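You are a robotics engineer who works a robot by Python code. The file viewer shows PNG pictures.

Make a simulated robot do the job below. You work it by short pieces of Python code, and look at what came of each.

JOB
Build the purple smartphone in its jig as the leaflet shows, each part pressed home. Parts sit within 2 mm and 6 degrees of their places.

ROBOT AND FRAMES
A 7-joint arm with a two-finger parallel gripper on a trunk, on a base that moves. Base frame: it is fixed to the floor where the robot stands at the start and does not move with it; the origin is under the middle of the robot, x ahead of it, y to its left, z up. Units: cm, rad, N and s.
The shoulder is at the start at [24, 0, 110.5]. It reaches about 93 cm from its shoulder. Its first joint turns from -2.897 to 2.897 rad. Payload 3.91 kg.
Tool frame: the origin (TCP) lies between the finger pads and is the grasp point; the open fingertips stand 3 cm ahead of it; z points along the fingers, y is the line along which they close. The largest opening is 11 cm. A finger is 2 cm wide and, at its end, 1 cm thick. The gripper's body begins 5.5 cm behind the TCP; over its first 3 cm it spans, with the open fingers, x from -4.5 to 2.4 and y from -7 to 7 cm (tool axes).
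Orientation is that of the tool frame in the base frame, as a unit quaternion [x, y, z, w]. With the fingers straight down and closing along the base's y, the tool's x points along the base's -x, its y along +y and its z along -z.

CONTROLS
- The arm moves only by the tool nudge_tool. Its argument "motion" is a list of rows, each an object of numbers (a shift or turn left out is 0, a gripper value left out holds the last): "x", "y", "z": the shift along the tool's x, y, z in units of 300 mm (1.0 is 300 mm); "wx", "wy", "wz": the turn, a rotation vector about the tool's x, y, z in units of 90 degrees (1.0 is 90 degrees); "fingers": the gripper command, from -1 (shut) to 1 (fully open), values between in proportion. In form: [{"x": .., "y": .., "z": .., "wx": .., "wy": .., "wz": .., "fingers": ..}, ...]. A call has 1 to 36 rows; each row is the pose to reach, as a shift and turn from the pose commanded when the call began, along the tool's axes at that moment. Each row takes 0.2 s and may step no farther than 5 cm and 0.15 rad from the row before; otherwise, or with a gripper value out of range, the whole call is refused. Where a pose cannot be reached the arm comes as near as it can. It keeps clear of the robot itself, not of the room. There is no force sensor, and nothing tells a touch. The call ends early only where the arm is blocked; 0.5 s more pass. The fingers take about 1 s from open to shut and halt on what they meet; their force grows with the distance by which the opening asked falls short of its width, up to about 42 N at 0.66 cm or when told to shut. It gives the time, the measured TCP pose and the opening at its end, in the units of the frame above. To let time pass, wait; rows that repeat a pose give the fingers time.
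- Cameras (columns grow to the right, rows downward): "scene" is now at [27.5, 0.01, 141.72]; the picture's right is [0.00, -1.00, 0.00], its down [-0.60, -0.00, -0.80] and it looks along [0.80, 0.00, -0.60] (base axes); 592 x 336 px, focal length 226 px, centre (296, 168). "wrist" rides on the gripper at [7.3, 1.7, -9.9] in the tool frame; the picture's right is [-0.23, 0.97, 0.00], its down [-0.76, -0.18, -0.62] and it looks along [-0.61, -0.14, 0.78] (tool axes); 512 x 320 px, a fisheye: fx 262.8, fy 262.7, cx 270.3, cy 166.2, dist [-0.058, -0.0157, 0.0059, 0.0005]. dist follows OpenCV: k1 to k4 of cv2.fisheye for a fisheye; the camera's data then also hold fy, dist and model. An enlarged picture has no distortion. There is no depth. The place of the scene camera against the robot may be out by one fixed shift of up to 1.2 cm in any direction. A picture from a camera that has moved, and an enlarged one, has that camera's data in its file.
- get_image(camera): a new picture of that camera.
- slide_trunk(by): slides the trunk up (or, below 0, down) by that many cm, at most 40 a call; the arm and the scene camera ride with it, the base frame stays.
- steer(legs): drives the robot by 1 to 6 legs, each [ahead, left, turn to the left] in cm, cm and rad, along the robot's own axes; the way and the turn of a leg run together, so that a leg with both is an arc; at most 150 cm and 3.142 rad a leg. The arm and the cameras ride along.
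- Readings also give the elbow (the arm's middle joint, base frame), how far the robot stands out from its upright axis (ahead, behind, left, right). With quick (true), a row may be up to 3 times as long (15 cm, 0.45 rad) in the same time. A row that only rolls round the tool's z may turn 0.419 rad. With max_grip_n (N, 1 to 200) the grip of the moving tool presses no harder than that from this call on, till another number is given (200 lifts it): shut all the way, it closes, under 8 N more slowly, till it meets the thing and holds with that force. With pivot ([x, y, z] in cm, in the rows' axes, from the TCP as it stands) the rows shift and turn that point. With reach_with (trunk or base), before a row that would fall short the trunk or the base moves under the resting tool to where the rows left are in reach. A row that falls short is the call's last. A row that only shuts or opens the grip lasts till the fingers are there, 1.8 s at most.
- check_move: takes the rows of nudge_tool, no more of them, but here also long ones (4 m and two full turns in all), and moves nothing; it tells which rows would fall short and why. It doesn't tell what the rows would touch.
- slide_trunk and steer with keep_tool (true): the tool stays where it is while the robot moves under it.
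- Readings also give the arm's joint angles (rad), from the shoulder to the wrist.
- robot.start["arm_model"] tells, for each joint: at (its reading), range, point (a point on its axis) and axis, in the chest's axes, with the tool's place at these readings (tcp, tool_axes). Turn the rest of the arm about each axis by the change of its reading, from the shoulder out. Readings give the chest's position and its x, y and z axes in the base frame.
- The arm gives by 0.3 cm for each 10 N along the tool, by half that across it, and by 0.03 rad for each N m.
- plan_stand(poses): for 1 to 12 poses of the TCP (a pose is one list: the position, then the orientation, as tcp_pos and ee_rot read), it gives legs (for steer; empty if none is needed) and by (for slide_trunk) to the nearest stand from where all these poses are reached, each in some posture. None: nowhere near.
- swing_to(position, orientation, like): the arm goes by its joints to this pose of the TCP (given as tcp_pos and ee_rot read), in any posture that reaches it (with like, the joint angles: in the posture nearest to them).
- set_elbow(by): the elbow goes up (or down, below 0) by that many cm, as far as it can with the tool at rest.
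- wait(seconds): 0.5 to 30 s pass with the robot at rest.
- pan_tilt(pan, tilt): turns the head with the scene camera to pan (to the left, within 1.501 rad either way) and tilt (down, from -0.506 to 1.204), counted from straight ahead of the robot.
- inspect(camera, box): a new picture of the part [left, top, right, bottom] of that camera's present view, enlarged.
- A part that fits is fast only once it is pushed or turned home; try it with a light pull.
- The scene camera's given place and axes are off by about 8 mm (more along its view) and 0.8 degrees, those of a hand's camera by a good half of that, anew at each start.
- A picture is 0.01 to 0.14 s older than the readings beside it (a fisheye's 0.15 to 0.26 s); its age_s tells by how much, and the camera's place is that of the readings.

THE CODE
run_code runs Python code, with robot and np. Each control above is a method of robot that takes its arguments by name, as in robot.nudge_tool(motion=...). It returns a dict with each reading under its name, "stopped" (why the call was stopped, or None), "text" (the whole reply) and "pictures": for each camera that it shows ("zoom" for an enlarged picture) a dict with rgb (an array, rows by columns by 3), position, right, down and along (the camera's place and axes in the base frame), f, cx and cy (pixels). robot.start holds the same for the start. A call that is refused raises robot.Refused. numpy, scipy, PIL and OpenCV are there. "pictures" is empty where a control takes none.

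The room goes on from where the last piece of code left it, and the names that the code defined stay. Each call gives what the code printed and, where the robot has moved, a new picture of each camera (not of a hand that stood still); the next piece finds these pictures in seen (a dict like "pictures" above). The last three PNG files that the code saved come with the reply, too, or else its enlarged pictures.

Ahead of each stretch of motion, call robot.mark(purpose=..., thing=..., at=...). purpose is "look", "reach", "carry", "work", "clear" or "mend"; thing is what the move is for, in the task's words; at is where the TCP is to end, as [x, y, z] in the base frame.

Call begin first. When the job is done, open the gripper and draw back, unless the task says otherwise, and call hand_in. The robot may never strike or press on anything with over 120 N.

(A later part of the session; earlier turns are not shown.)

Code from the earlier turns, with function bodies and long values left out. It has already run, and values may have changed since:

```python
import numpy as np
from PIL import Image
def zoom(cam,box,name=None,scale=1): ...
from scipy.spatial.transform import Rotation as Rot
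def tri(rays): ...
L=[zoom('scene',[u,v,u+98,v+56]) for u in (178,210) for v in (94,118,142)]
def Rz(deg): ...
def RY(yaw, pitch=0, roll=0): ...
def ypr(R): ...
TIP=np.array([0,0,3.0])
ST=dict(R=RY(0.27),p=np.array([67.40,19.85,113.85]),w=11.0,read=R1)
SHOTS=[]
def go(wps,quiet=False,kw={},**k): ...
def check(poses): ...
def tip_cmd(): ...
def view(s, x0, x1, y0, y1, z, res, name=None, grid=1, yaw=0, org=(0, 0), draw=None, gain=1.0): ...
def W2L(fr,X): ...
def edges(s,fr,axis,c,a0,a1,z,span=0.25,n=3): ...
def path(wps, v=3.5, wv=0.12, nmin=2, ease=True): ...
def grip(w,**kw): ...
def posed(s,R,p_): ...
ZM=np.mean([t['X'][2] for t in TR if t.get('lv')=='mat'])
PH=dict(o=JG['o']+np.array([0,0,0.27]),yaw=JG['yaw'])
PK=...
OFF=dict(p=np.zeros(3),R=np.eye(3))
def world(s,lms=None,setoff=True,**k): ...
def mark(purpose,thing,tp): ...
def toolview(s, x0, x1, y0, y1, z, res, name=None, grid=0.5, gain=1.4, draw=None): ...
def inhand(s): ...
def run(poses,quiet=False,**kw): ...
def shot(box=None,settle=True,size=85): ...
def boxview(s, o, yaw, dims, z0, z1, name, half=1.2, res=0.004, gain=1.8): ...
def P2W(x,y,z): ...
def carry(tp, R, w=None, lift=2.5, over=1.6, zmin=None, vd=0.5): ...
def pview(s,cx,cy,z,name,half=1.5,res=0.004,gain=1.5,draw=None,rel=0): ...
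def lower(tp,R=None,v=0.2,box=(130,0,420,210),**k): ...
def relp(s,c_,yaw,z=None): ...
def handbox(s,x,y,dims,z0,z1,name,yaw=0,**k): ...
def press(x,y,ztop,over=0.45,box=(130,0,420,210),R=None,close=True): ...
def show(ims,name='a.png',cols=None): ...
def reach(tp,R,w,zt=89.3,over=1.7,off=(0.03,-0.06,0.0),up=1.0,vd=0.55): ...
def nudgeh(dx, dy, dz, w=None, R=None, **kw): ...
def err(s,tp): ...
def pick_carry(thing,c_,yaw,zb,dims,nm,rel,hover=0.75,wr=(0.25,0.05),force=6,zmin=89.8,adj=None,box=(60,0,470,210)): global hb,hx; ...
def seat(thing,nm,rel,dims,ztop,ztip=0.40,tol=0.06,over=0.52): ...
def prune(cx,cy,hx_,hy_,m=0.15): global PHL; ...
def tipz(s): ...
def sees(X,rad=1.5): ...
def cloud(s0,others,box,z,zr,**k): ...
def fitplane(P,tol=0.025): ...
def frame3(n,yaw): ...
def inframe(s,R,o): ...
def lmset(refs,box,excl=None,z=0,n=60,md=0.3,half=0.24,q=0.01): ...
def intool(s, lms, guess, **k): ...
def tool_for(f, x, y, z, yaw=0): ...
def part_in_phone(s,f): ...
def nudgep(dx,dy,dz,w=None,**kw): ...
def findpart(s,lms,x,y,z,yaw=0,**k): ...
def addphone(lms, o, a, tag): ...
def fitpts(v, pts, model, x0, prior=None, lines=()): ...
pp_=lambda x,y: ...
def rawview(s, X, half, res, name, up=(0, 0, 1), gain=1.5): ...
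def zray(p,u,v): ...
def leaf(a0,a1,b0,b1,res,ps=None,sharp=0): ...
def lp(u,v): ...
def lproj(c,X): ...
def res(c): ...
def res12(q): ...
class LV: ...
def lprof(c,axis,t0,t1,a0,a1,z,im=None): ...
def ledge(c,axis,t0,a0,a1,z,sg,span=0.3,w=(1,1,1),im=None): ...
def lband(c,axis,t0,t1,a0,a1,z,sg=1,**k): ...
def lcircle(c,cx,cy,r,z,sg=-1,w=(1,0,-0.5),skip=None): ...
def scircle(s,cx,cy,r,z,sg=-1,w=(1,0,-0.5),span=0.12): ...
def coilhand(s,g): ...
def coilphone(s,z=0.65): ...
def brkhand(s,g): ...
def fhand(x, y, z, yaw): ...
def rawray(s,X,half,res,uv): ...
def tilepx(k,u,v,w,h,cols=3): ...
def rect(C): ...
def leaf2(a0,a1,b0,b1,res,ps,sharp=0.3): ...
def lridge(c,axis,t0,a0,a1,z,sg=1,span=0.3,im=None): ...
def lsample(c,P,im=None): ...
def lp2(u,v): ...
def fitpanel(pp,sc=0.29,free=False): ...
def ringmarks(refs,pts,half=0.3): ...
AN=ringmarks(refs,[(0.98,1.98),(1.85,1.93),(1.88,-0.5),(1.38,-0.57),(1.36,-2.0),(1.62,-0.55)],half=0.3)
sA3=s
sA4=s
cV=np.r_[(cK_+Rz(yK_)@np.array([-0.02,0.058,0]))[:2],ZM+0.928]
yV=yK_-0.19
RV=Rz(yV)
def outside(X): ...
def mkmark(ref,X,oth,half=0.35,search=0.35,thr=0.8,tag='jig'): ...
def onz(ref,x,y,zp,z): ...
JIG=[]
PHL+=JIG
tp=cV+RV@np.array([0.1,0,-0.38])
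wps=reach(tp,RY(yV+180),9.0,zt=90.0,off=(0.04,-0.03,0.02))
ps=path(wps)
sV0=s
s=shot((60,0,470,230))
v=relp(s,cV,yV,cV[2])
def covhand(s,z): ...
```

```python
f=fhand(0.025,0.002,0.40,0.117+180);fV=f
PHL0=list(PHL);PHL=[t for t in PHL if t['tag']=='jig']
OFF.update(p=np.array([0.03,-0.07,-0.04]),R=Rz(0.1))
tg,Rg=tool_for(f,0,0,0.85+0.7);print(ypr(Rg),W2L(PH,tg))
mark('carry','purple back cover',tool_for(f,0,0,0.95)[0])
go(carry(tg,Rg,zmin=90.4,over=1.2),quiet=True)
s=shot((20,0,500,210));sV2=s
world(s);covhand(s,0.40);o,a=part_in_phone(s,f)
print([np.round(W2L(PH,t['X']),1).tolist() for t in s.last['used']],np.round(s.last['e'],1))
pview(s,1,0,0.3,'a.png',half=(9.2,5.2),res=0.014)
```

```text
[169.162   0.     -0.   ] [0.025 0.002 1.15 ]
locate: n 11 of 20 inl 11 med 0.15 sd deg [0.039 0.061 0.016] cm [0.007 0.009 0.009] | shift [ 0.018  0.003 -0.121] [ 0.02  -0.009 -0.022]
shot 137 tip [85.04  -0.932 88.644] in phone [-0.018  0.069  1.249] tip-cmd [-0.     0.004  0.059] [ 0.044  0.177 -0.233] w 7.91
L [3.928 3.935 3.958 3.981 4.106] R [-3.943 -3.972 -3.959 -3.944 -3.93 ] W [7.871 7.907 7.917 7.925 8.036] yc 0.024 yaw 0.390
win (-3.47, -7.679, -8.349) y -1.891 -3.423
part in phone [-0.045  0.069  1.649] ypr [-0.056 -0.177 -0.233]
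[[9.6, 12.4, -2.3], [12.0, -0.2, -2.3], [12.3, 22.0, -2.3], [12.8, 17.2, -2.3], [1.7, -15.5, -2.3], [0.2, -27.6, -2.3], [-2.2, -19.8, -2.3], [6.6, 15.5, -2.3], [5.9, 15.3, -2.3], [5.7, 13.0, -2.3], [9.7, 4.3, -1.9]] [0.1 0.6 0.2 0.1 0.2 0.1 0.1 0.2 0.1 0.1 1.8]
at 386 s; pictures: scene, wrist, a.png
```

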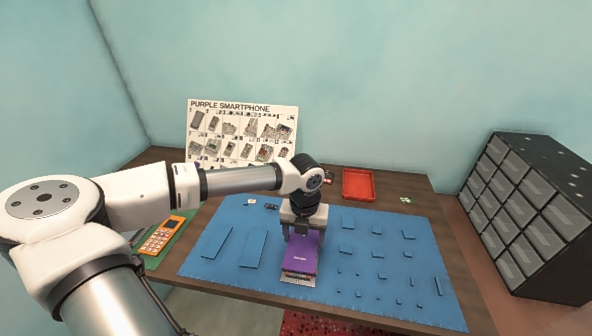

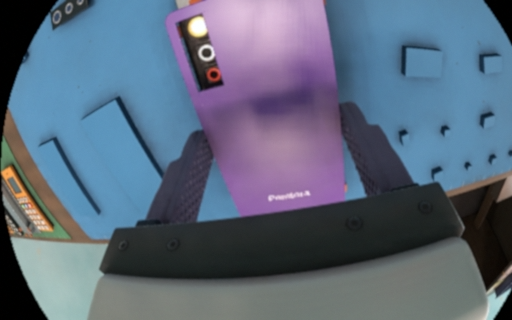

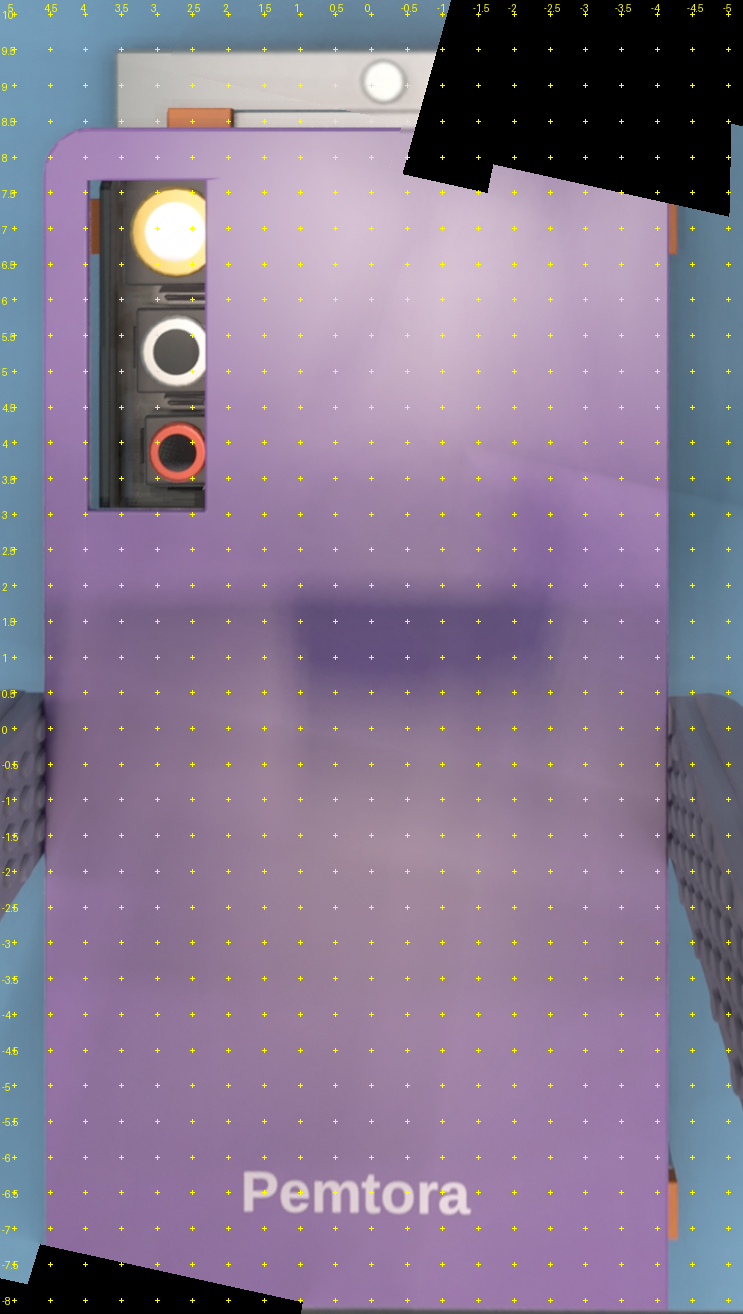

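```python
OFF['p']=0.6*OFF['p']+0.4*np.array([0.02,-0.05,0.0]);OFF['R']=Rz(0.05)@Rot.from_matrix(np.eye(3)).as_matrix()
tg,Rg=tool_for(f,-0.01,0,1.04)
s=lower(tg,Rg,v=0.15,box=(20,0,500,210));sV3=s;o,a=part_in_phone(s,f);print(len(s.last['used']),s.last['sd'])
covhand(s,0.40)
pview(s,6.5,0,0.3,'a.png',half=(3.6,5.2),res=0.008)
```

```text
shot 138 tip [85.028 -1.01  87.969] in phone [-0.016 -0.01   0.574] tip-cmd [-0.024 -0.023 -0.03 ] [-0.003  0.204 -0.233] w 7.91
part in phone [-0.042 -0.01   0.974] ypr [-0.053 -0.203 -0.233]
13 [0.001 0.001 0.    0.006 0.007 0.009]
L [3.928 3.934 3.959 3.981 3.988] R [-3.943 -3.974 -3.973 -3.944 -3.936] W [7.871 7.908 7.932 7.925 7.924] yc 0.006 yaw 0.195
win (-3.472, -7.681, -8.351) y -1.894 -3.422
at 388 s; pictures: scene, wrist, a.png
```

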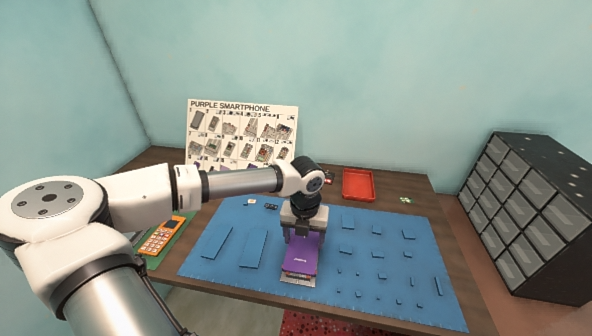

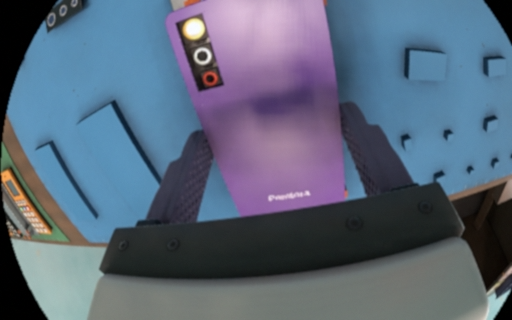

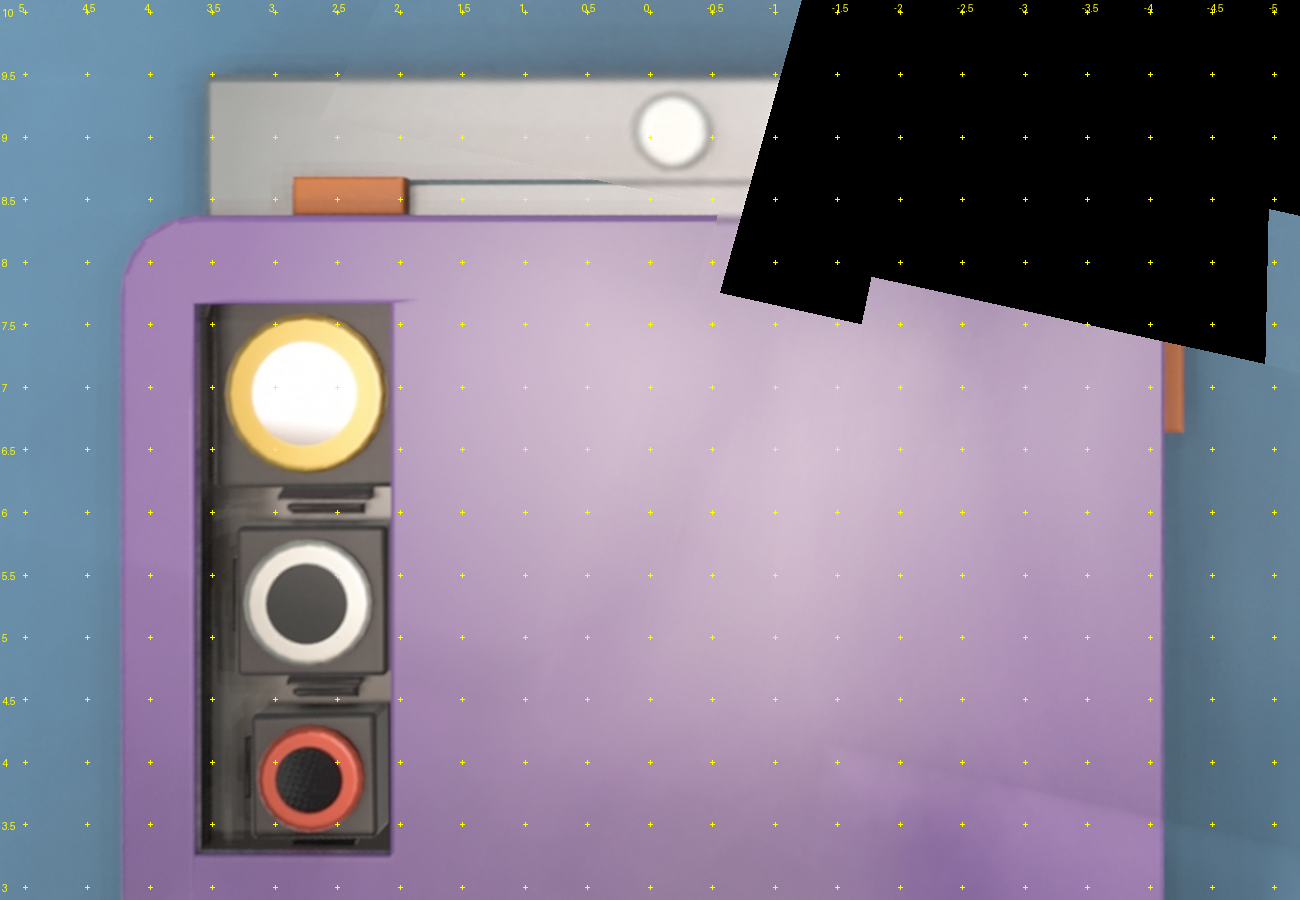

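```python
grip(8.5,quiet=True)
mark('work','purple back cover (press home)',P2W(0,0,0.9))
go([(tip_cmd()+[0,0,0.8],ST['R'],None,0.35)],quiet=True)
s=shot((20,0,500,210));world(s,setoff=False,quiet=True);sV4=s
vV=posed(sV2,*fV)
CVL=[dict(X=np.array([x,y,0.]),refs=[vV],half=0.3) for x,y in [(-5.15,y_) for y_ in np.arange(-1.3,1.31,0.37)]]
def covphone(s,z):
    h=inframe(s,Rz(PH['yaw']),P2W(0,0,0));fr=dict(o=np.zeros(3),yaw=0);E=lambda ax,c,a0,a1,sp=0.2:(edges(h,fr,ax,c,a0,a1,z,span=sp,n=1) or [(np.nan,)])[0][0]
    xs=np.array([5.5,4,2.5,-3.5,-5]);l=np.array([E('y',3.95,x-0.4,x+0.4) for x in xs]);r=np.array([E('y',-3.95,x-0.4,x+0.4) for x in xs])
    print('L',l,'R',r,'W',l-r);print('win',E('x',3.5,2.3,3.1),E('x',7.7,2.3,3.1),E('x',8.34,0,1.5),'y',E('y',1.92,6,7),E('y',3.42,6,7))
covphone(sV3,0.974);covphone(s,0.95)
o,a=findpart(sV3,CVL,0,0,0.97,sr=0.002,sp=0.1);o,a=findpart(s,CVL,0,0,0.95,sr=0.002,sp=0.1)
pview(s,1,0,0.95,'a.png',half=(9.2,5.2),res=0.014)
```

```text
shot 139 tip [85.012 -0.971 88.74 ] in phone [-0.039  0.026  1.345] tip-cmd [-0.04   0.016 -0.059] [ 0.001  0.167 -0.218] w 8.53
L [3.952 3.953 3.935 3.934 3.93 ] R [-3.964 -3.97  -3.981 -3.979 -3.979] W [7.916 7.923 7.916 7.913 7.909]
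win 3.463 7.672 8.34 y 1.871 3.398
L [3.947 3.949 3.95  3.941 3.94 ] R [-3.956 -3.957 -3.974 -3.983 -3.981] W [7.903 7.906 7.924 7.924 7.921]
win 3.468 7.68 8.342 y 1.859 3.388
locate: n 8 of 8 inl 8 med 0.15 sd deg [0.107 0.114 0.106] cm [0.037 0.011 0.038] | shift [0.031 0.01  0.003] [ 0.032 -0.001  0.034]
part in phone [-0.031 -0.01   0.967] ypr [-0.032 -0.001 -0.034]
locate: n 8 of 8 inl 8 med 0.12 sd deg [0.108 0.114 0.106] cm [0.037 0.011 0.041] | shift [ 0.026  0.011 -0.004] [-0.031  0.001 -0.027]
part in phone [-0.026 -0.011  0.954] ypr [0.031 0.001 0.027]
at 390 s; pictures: scene, wrist, a.png
```

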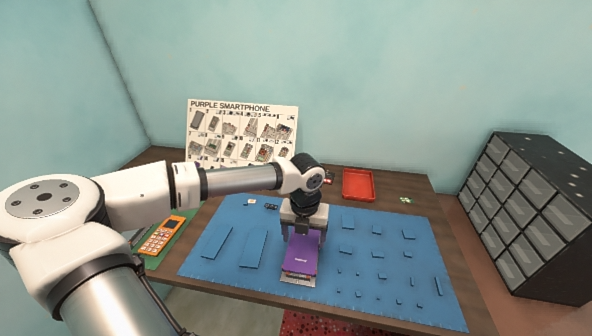

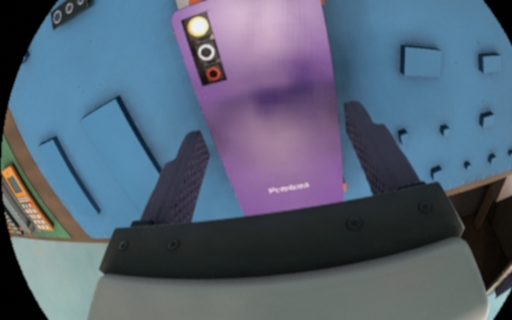

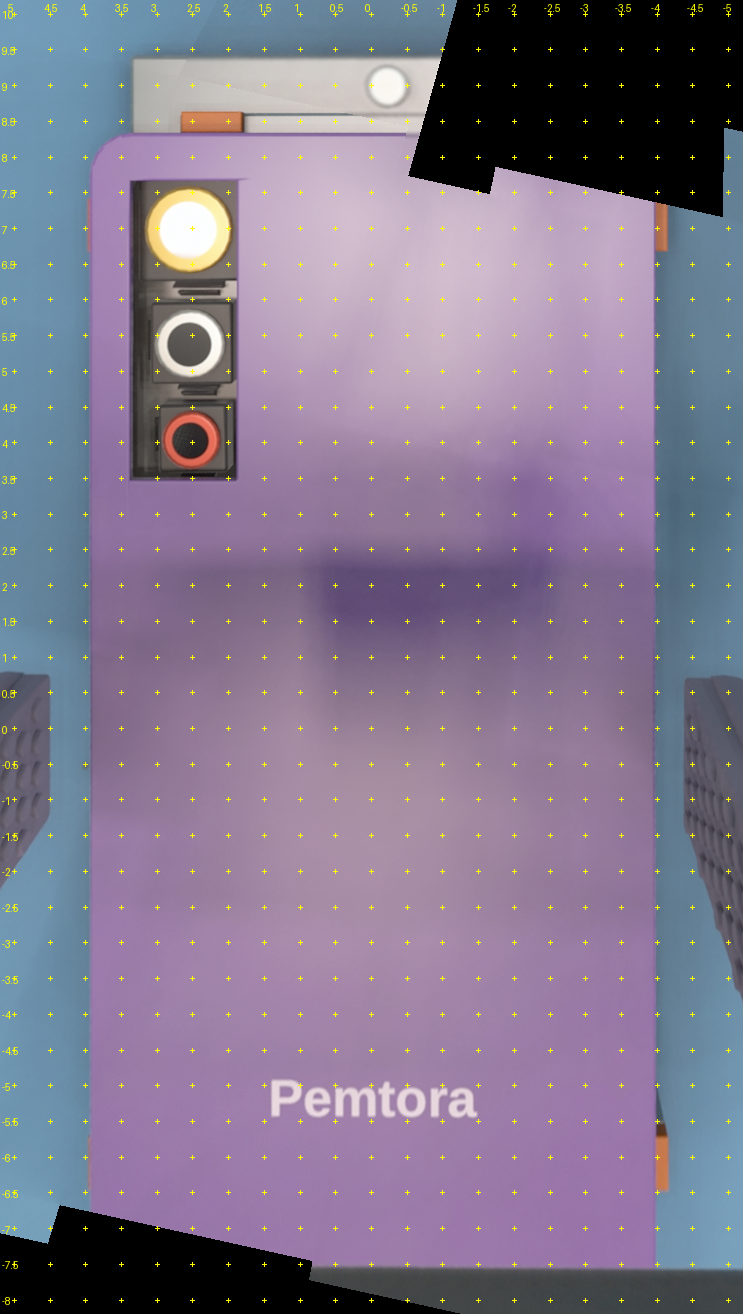

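```python
OFF['p']=np.array([-0.02,-0.01,-0.03])
s=press(0,0,0.83,over=0.8,box=(20,0,500,210));sV5=s
z_=W2L(PH,s.fix[1]+s.fix[0]@TIP)[2]
for z in (0.75,0.85): covphone(s,z)
pview(s,1,0,0.83,'a.png',half=(9.2,5.2),res=0.014)
pz=zoom('scene',[272,250,332,290],'b.png',scale=2.5)
```

```text
shot 140 tip [85.015 -0.932 88.275] in phone [-0.042  0.065  0.88 ] tip-cmd [-0.049  0.061  0.72 ] [-0.009  0.306  0.033] w 0.0
L [3.998 4.002 4.003 3.996 3.989] R [-3.952 -3.955 -3.97  -3.975 -3.975] W [7.95  7.957 7.973 7.971 7.964]
win 3.432 7.53 8.335 y 1.899 3.436
L [3.957 3.961 3.963 3.955 3.936] R [-3.934 -3.937 -3.952 -3.957 -3.957] W [7.891 7.898 7.915 7.912 7.893]
win 3.462 7.53 8.329 y 1.873 3.4
at 398 s; pictures: scene, wrist, a.png, b.png
```

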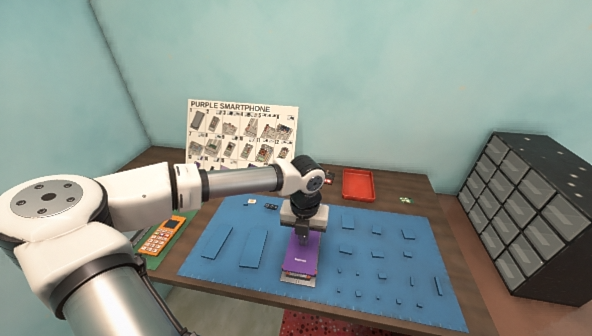

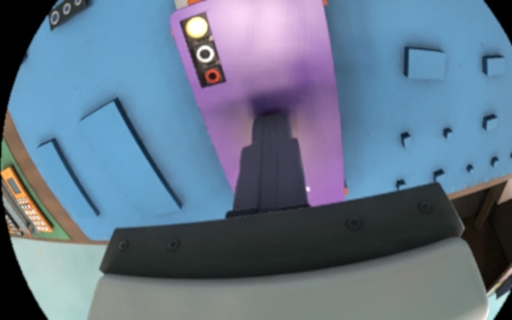

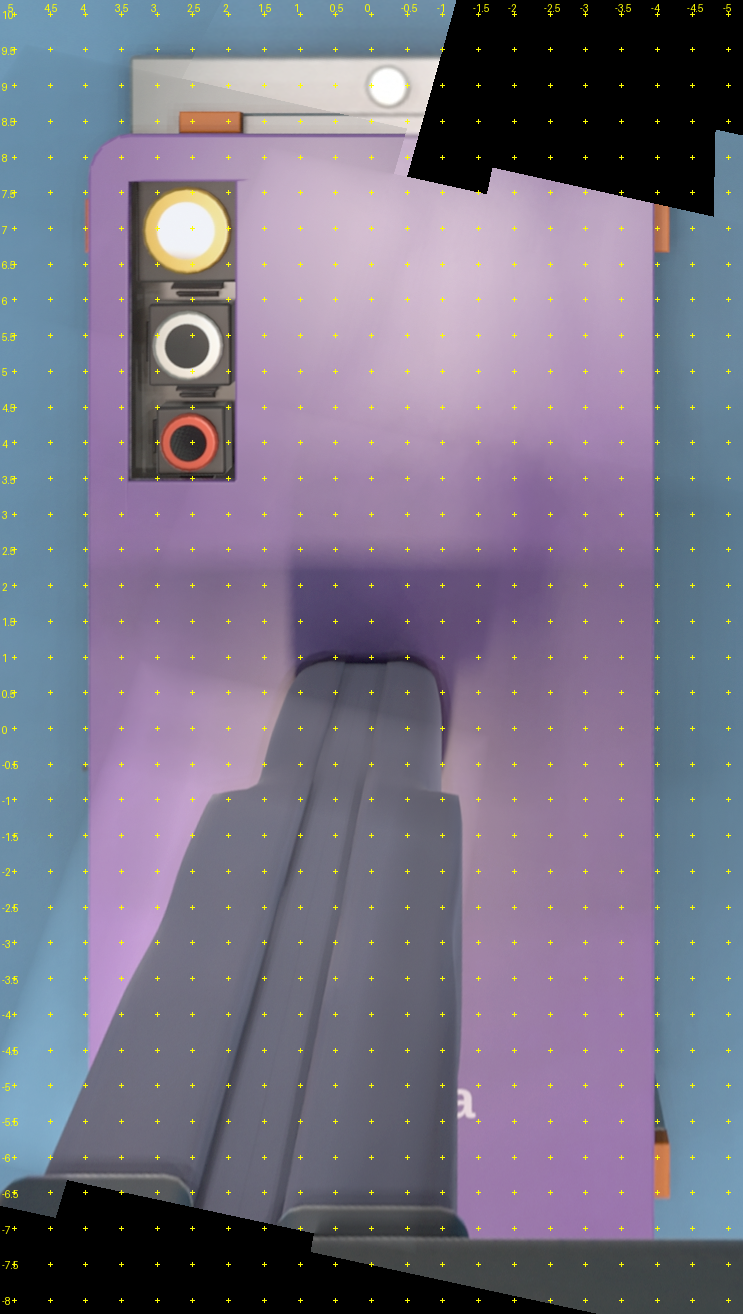

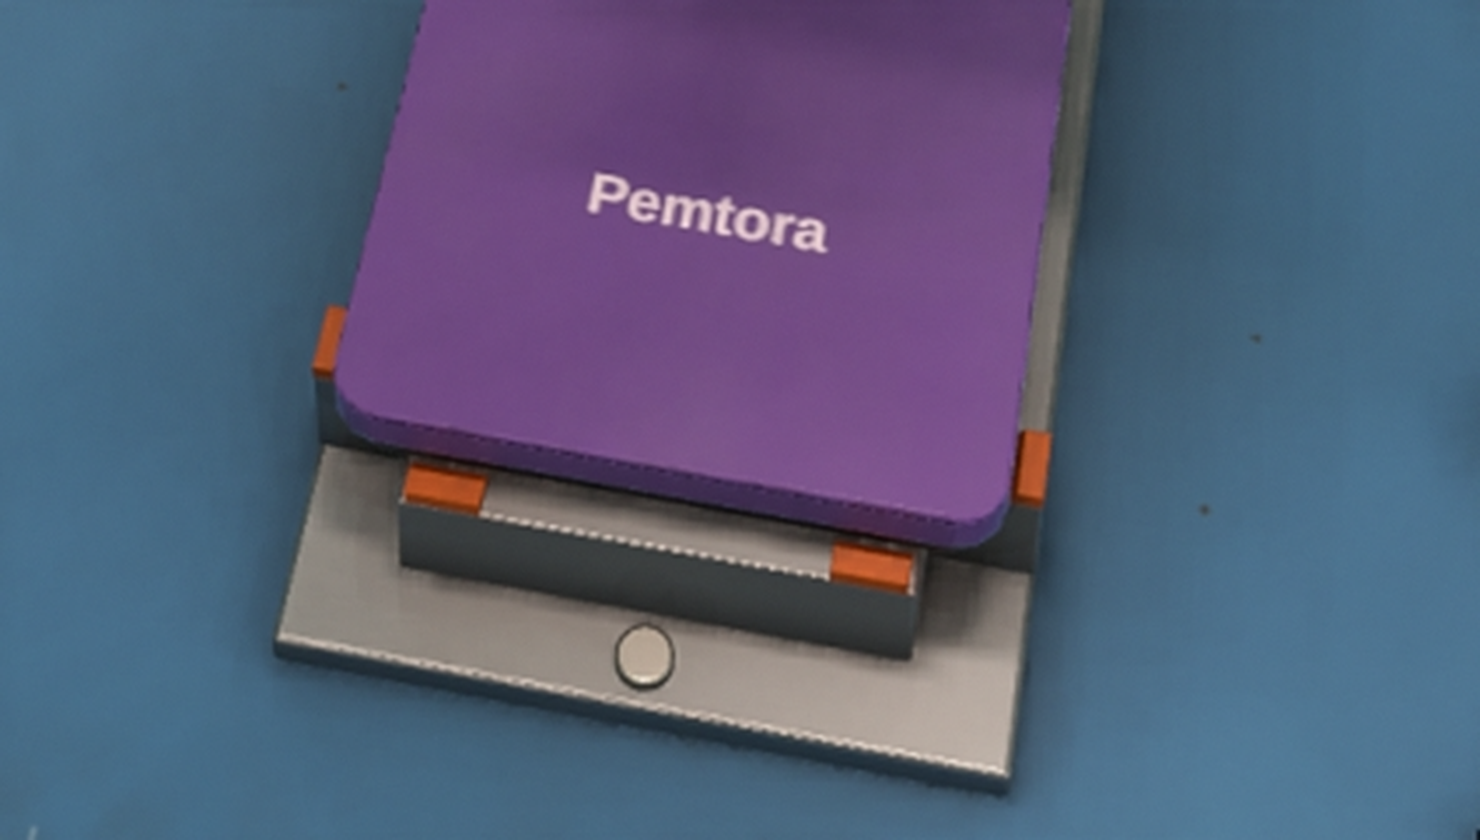

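```python
XL=np.array([101.2,8.8,ZM+0.95])
print(sees(XL,1.2))
print(sees(np.array([104,16.2,ZM+0.1]),0.8))
```

```text
[(61, 5, 16.8, [0.59, -0.3, -0.75]), (62, 5, 16.8, [0.59, -0.3, -0.75]), (65, 4, 23.3, [0.69, 0.24, -0.68]), (70, 4, 23.1, [0.69, 0.24, -0.68]), (71, 4, 22.9, [0.7, 0.25, -0.67]), (77, 4, 23.1, [0.69, 0.24, -0.68]), (99, 5, 28.8, [0.49, 0.74, -0.47]), (116, 5, 15.5, [-0.24, -0.53, -0.81]), (117, 5, 15.4, [-0.24, -0.52, -0.82]), (118, 5, 22.0, [0.24, 0.65, -0.72]), (131, 5, 22.1, [0.17, 0.67, -0.72]), (137, 5, 22.3, [0.4, 0.57, -0.72]), (138, 5, 21.8, [0.41, 0.58, -0.7]), (139, 5, 22.4, [0.4, 0.57, -0.72]), (140, 5, 22.1, [0.41, 0.57, -0.71])]
[(116, 4, 13.5, [-0.07, -0.06, -1.0]), (117, 4, 13.5, [-0.07, -0.05, -1.0]), (137, 4, 28.7, [0.41, 0.7, -0.59]), (139, 4, 28.8, [0.41, 0.7, -0.59]), (140, 4, 28.5, [0.42, 0.7, -0.58])]
at 398 s; pictures: none, as the robot has not moved
```

```python
for k,i in enumerate((61,116,118,99,70,140)): rawview(SHOTS[i],XL,(3.1,2.4),0.01,'t%d.png'%k,gain=2.2)
show(['t%d.png'%k for k in range(6)],'a.png',cols=3)
for k,i in enumerate((61,116,118,140)): view(SHOTS[i],98.5,104,5.8,12.2,ZM+0.95,0.0135,'t%d.png'%k,gain=2,grid=0.5)
show(['t%d.png'%k for k in range(4)],'b.png',cols=4)
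im=leaf2(-13,19,8,16.3,0.017,L);Image.fromarray(im.astype(np.uint8)).save('c.png')
```

```text
at 398 s; pictures: a.png, b.png, c.png
```

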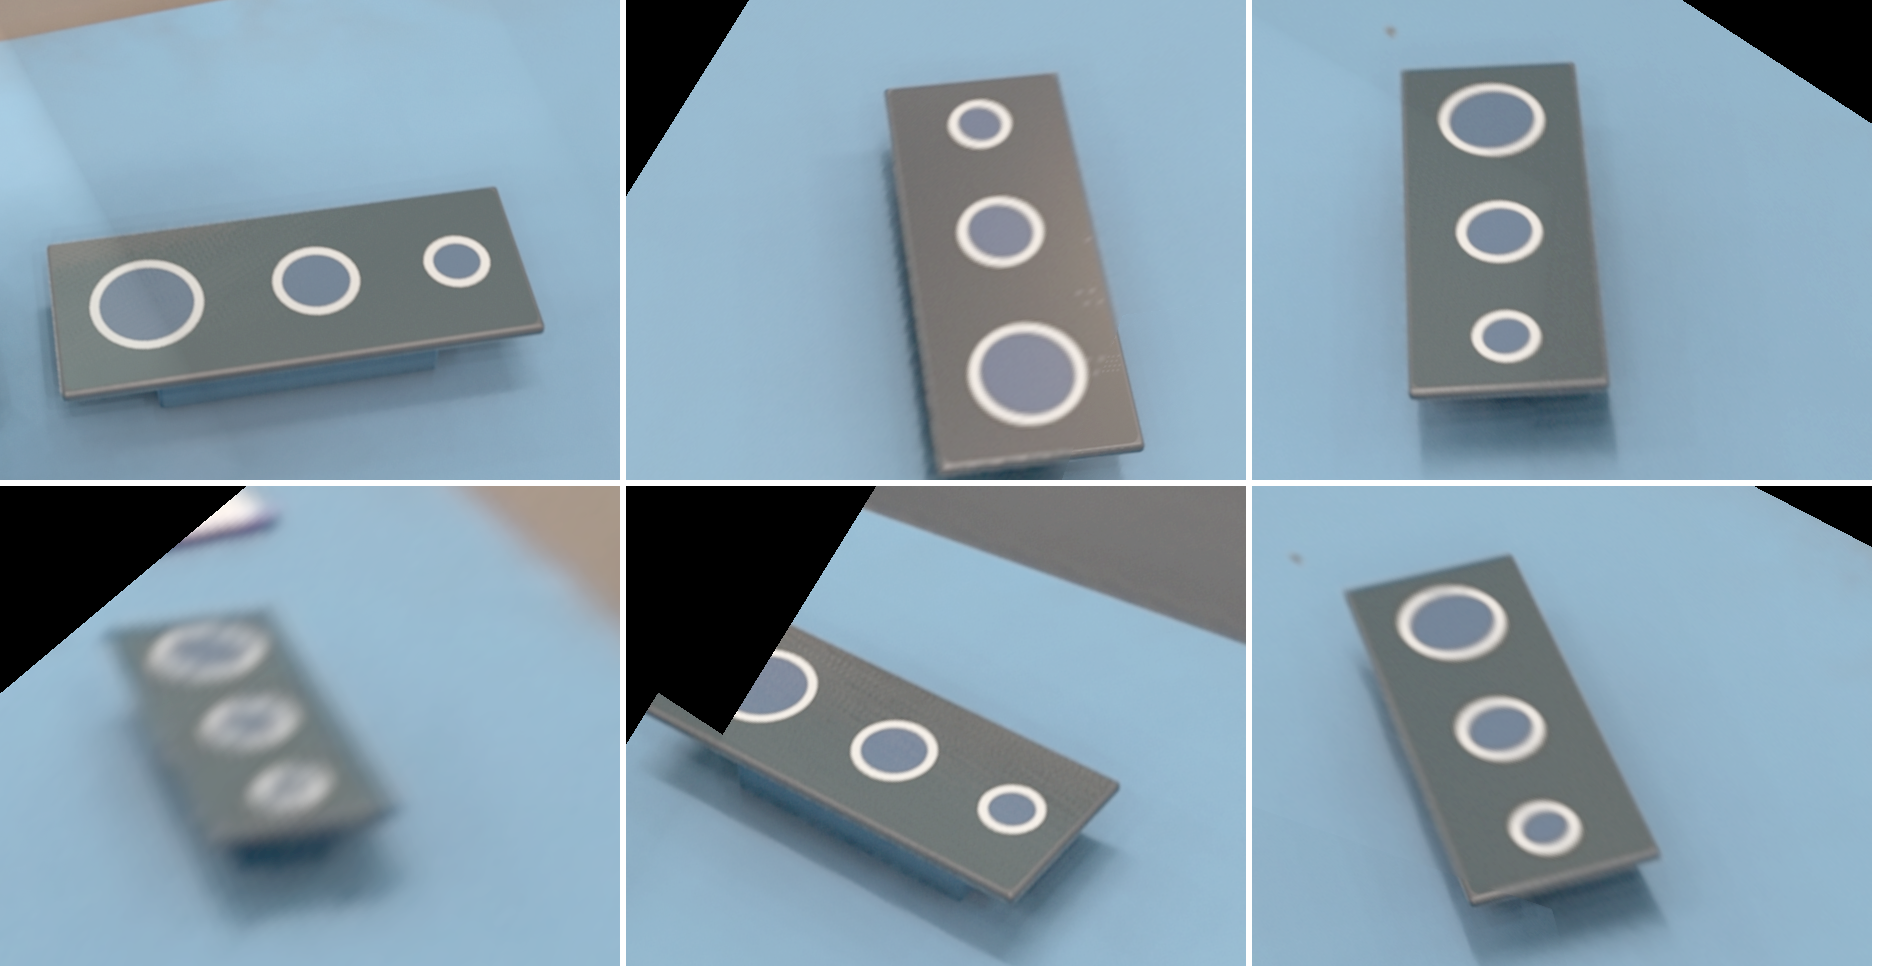

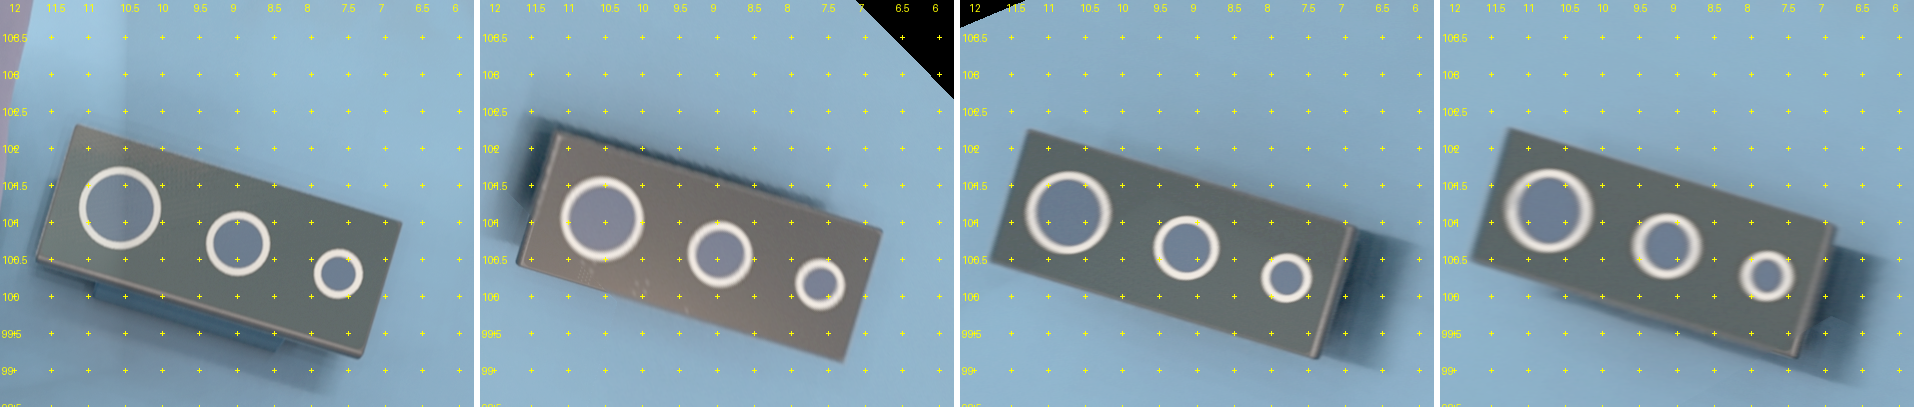

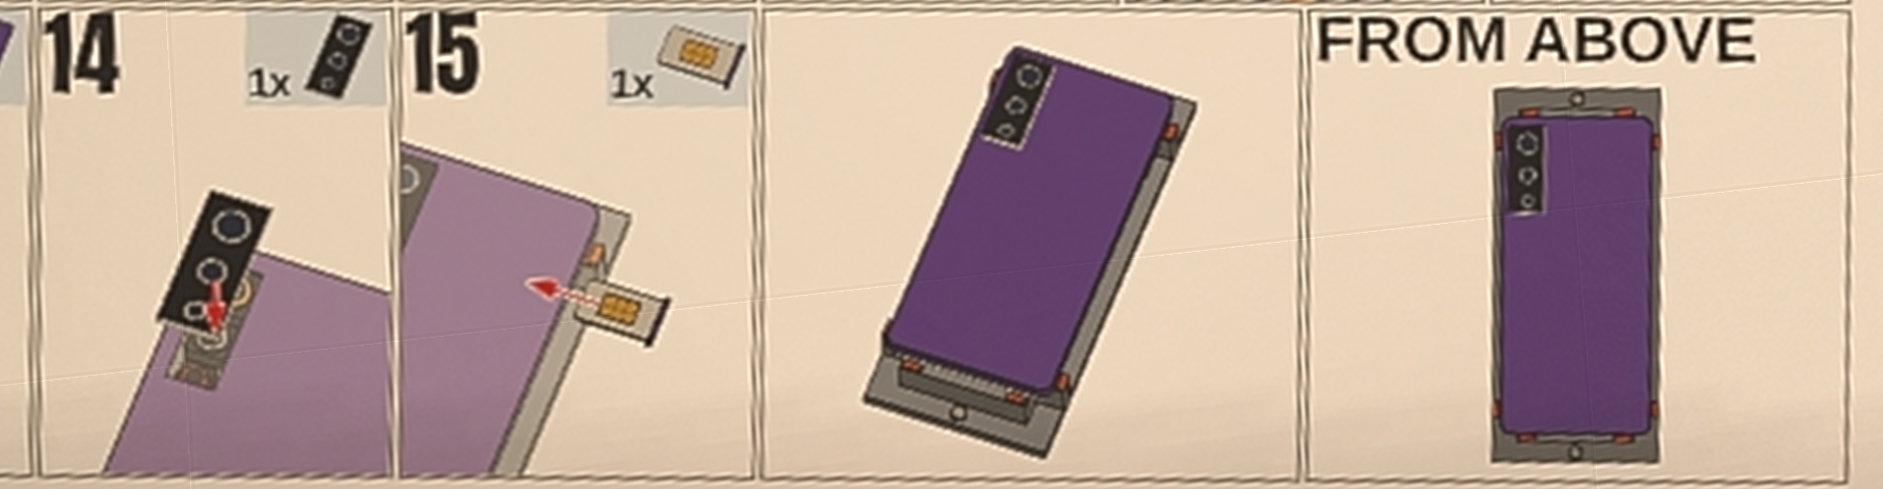

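```python
RC=[]
for g,rr in (((101.12,10.6),0.55),((100.65,9.0),0.44),((100.24,7.65),0.33)):
    X=np.r_[g,ZM+1.05]
    for sp in (0.09,0.05):
        rays=[]
        for i in (61,116,117,118,131,140):
            q=scircle(SHOTS[i],X[0],X[1],rr,X[2],sg=-1,w=(1,1,1),span=sp);rays.append(SHOTS[i].ray(np.r_[q[:2],X[2]]))
        X,e=tri(rays)
    print(X-[0,0,ZM],np.round(e,3),q[2]);RC.append(X)
RC=np.array(RC);d=RC[0]-RC[2];yL=np.degrees(np.arctan2(d[1],d[0]));print(yL,np.linalg.norm(d),np.linalg.norm(RC[0]-RC[1]))
cL=RC[0]-Rz(yL)[:,0]*1.38;cL[2]=RC[:,2].mean();fr=dict(o=np.r_[cL[:2],0],yaw=yL)
for i in (61,116,118):
    s_=SHOTS[i];E=lambda ax,c,a0,a1,sp=0.2,n=2:[e[0] for e in edges(s_,fr,ax,c,a0,a1,cL[2],span=sp,n=n)]
    print(i,E('x',2.3,-0.7,0.7),E('x',-2.3,-0.7,0.7),E('y',0.95,-2,-1),E('y',0.95,1,2),E('y',-0.95,-2,-1),E('y',-0.95,1,2))
for k,i in enumerate((61,116,118,70)): boxview(SHOTS[i],cL,yL,(4.6,1.9),cL[2]-0.12,cL[2],'t%d.png'%k,half=(3,1.7),res=0.008,gain=2.2)
show(['t%d.png'%k for k in range(4)],'b.png',cols=4)
for k,i in enumerate((61,116,117,140)): view(SHOTS[i],101.3,105.5,14,18.8,ZM+0.2,0.01,'t%d.png'%k,gain=1.3,grid=0.5)
show(['t%d.png'%k for k in range(4)],'c.png',cols=4)
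```

```text
[101.086  10.612   1.072] [0.006 0.005 0.004 0.002 0.007 0.003] 0.5570034678806018
[100.613   9.033   1.07 ] [0.006 0.006 0.005 0.003 0.008 0.003] 0.43571850554328795
[100.211   7.693   1.068] [0.006 0.006 0.006 0.003 0.008 0.004] 0.33390282827198003
73.3125483280944 3.0469930992303254 1.6480492965779028
61 [2.266, 2.292] [-2.455, -2.298] [0.896, 0.942] [0.901, 0.95] [-1.02, -0.916] [-1.023, -0.918]
116 [2.218, 2.267] [-2.485, -2.266] [0.934, 1.05] [0.889, 0.936] [-1.069, -0.944] [-1.069, -0.962]
118 [2.225, 2.379] [-2.33, -2.269] [0.938, 1.129] [0.941, 1.099] [-1.118, -0.939] [-1.111, -0.934]
at 398 s; pictures: b.png, c.png
```

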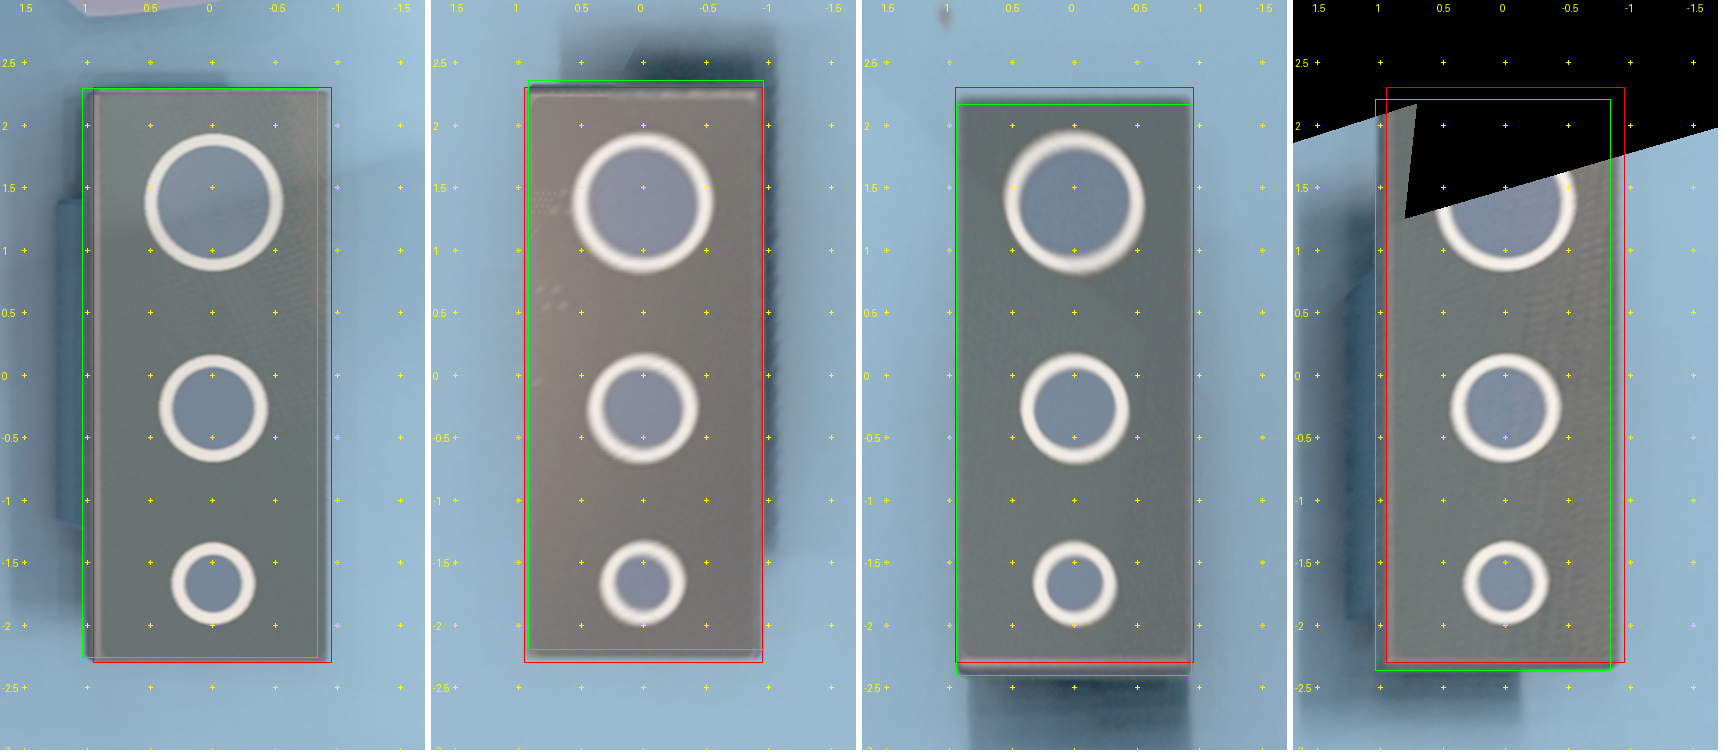

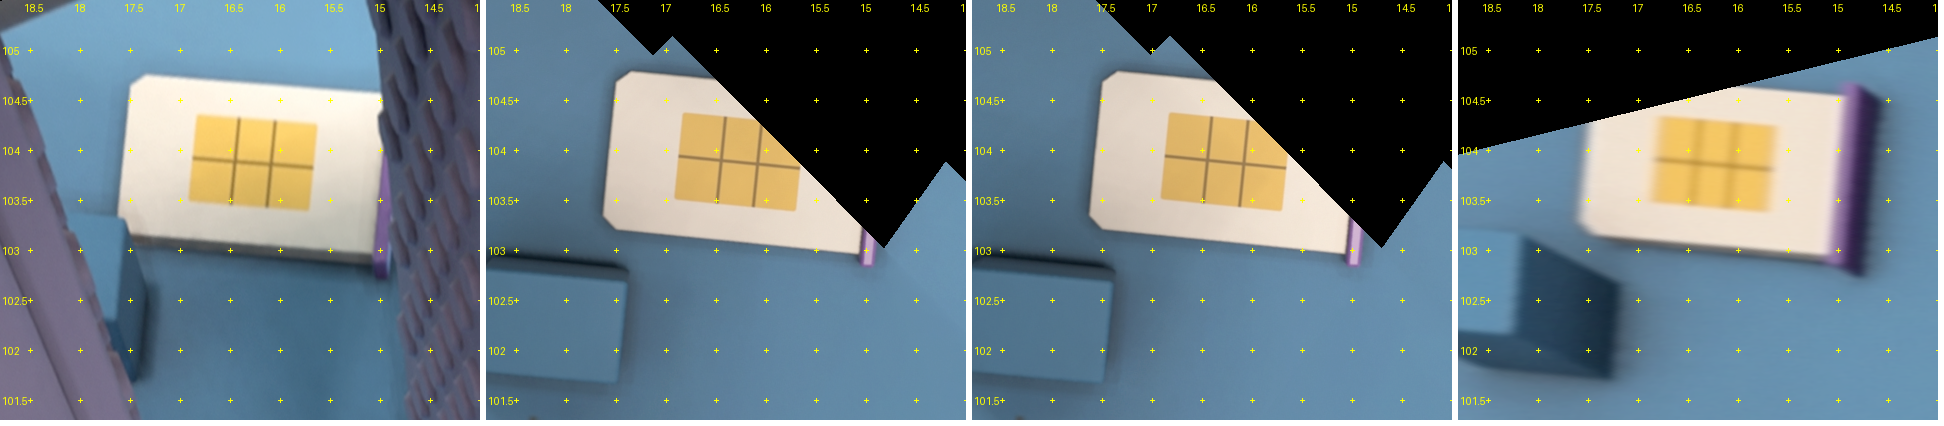

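```python
RL=Rz(yL);PK['lens']=(5.585,2.648)
refs=[inframe(SHOTS[i],RL,cL) for i in (61,116,117)]
LC=[dict(X=np.array([x,0,0.]),refs=refs,half=h) for x,h in((1.38,0.65),(-0.268,0.52),(-1.667,0.42))]
tp=cL+[0,0,-0.13]
wps=reach(tp,RY(yL+90),5.5,zt=90.0,off=(0.04,-0.04,0.03));ps=path(wps);check(ps)
mark('reach','lens cover',tp)
run(ps,quiet=True)
s=shot((20,0,500,220));world(s);sL0=s
f=intool(s,LC,inframe(s,RL,cL).fix,sr=0.003,sp=0.08)
toolview(s,-2.4,2.4,-3.8,3.8,0.13,0.008,'a.png',gain=2)
print(s.read['joint angles'])
```

```text
every row is in reach
locate: n 3 of 11 inl 3 med 0.54 sd deg [0.065 0.074 0.06 ] cm [0.014 0.009 0.017] | shift [-0.007 -0.041  0.015] [ 0.046 -0.005  0.008]
shot 141 tip [100.55    9.324  86.09 ] in phone [13.314 13.031 -1.305] tip-cmd [-0.099 -0.007  0.061] [-0.092  0.156 -0.001] w 5.5
locate: too few 2 3
Traceback (most recent call last):
  File "code184", line 9, in <module>
    f=intool(s,LC,inframe(s,RL,cL).fix,sr=0.003,sp=0.08)
  File "code92", line 7, in intool
    f=locate(s,lms,guess=guess,**dict(dict(search=0.25,sp=0.2,sr=0.05),**k));print('tip in part',f[1]+f[0]@TIP,ypr(f[0]));return f
                                                                                                 ~^^^
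TypeError: 'NoneType' object is not subscriptable
at 401 s; pictures: scene, wrist, 2741_zoom.png, 2742_zoom.png, 2743_zoom.png
```

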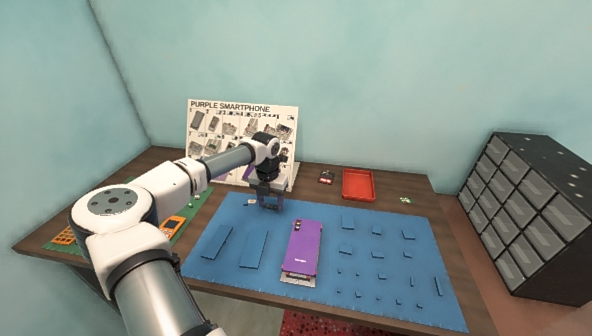

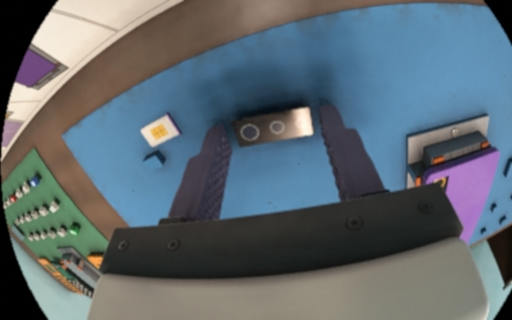

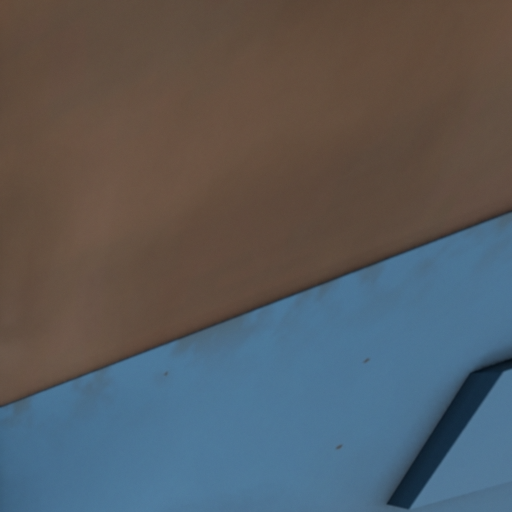

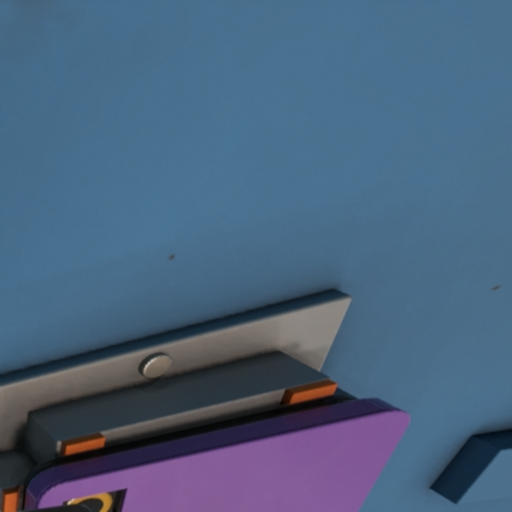

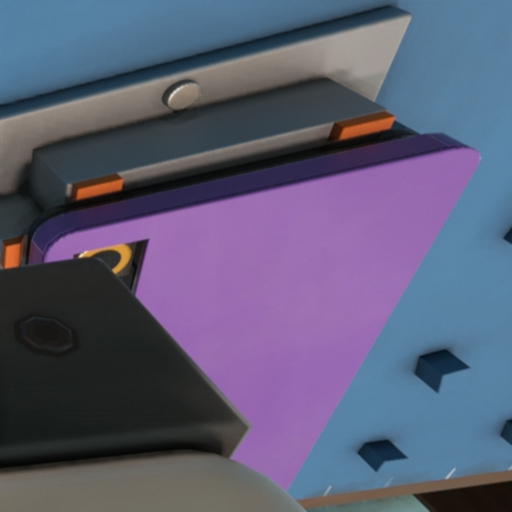

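```python
v=relp(s,cL,yL+90,cL[2])
def lenshand(s,g):
    h=inhand(s);z=g[2];o_=h.cam()[1]
    q=[scircle(h,g[0],g[1]-d_,r_,z,sg=-1,w=(1,1,1),span=0.09) for d_,r_ in((1.38,0.555),(-0.268,0.435),(-1.667,0.333))];print(np.round(q,3))
    fr=dict(o=np.r_[g[:2],0],yaw=0);E=lambda ax,c,a0,a1,sp=0.15:edges(h,fr,ax,c,a0,a1,z,span=sp,n=1)[0][0]
    print('far',E('x',0.94,-2,-1),E('x',0.94,1,2),'ends',E('y',2.27,-0.6,0.6),E('y',-2.27,-0.6,0.6));return q
q=lenshand(s,-v)
handbox(s,-v[0],-v[1],(1.88,4.55),-v[2]-0.12,-v[2],'a.png',half=(2,3.6),res=0.006,gain=1.5)
```

```text
tip rel part [ 0.143  0.008 -0.099] ypr [-0.092  0.156 -0.001]
[[-0.145 -1.38   0.544]
 [-0.147  0.271  0.422]
 [-0.153  1.668  0.32 ]]
far 0.922 0.894 ends 2.279 -2.253
at 401 s; pictures: a.png
```

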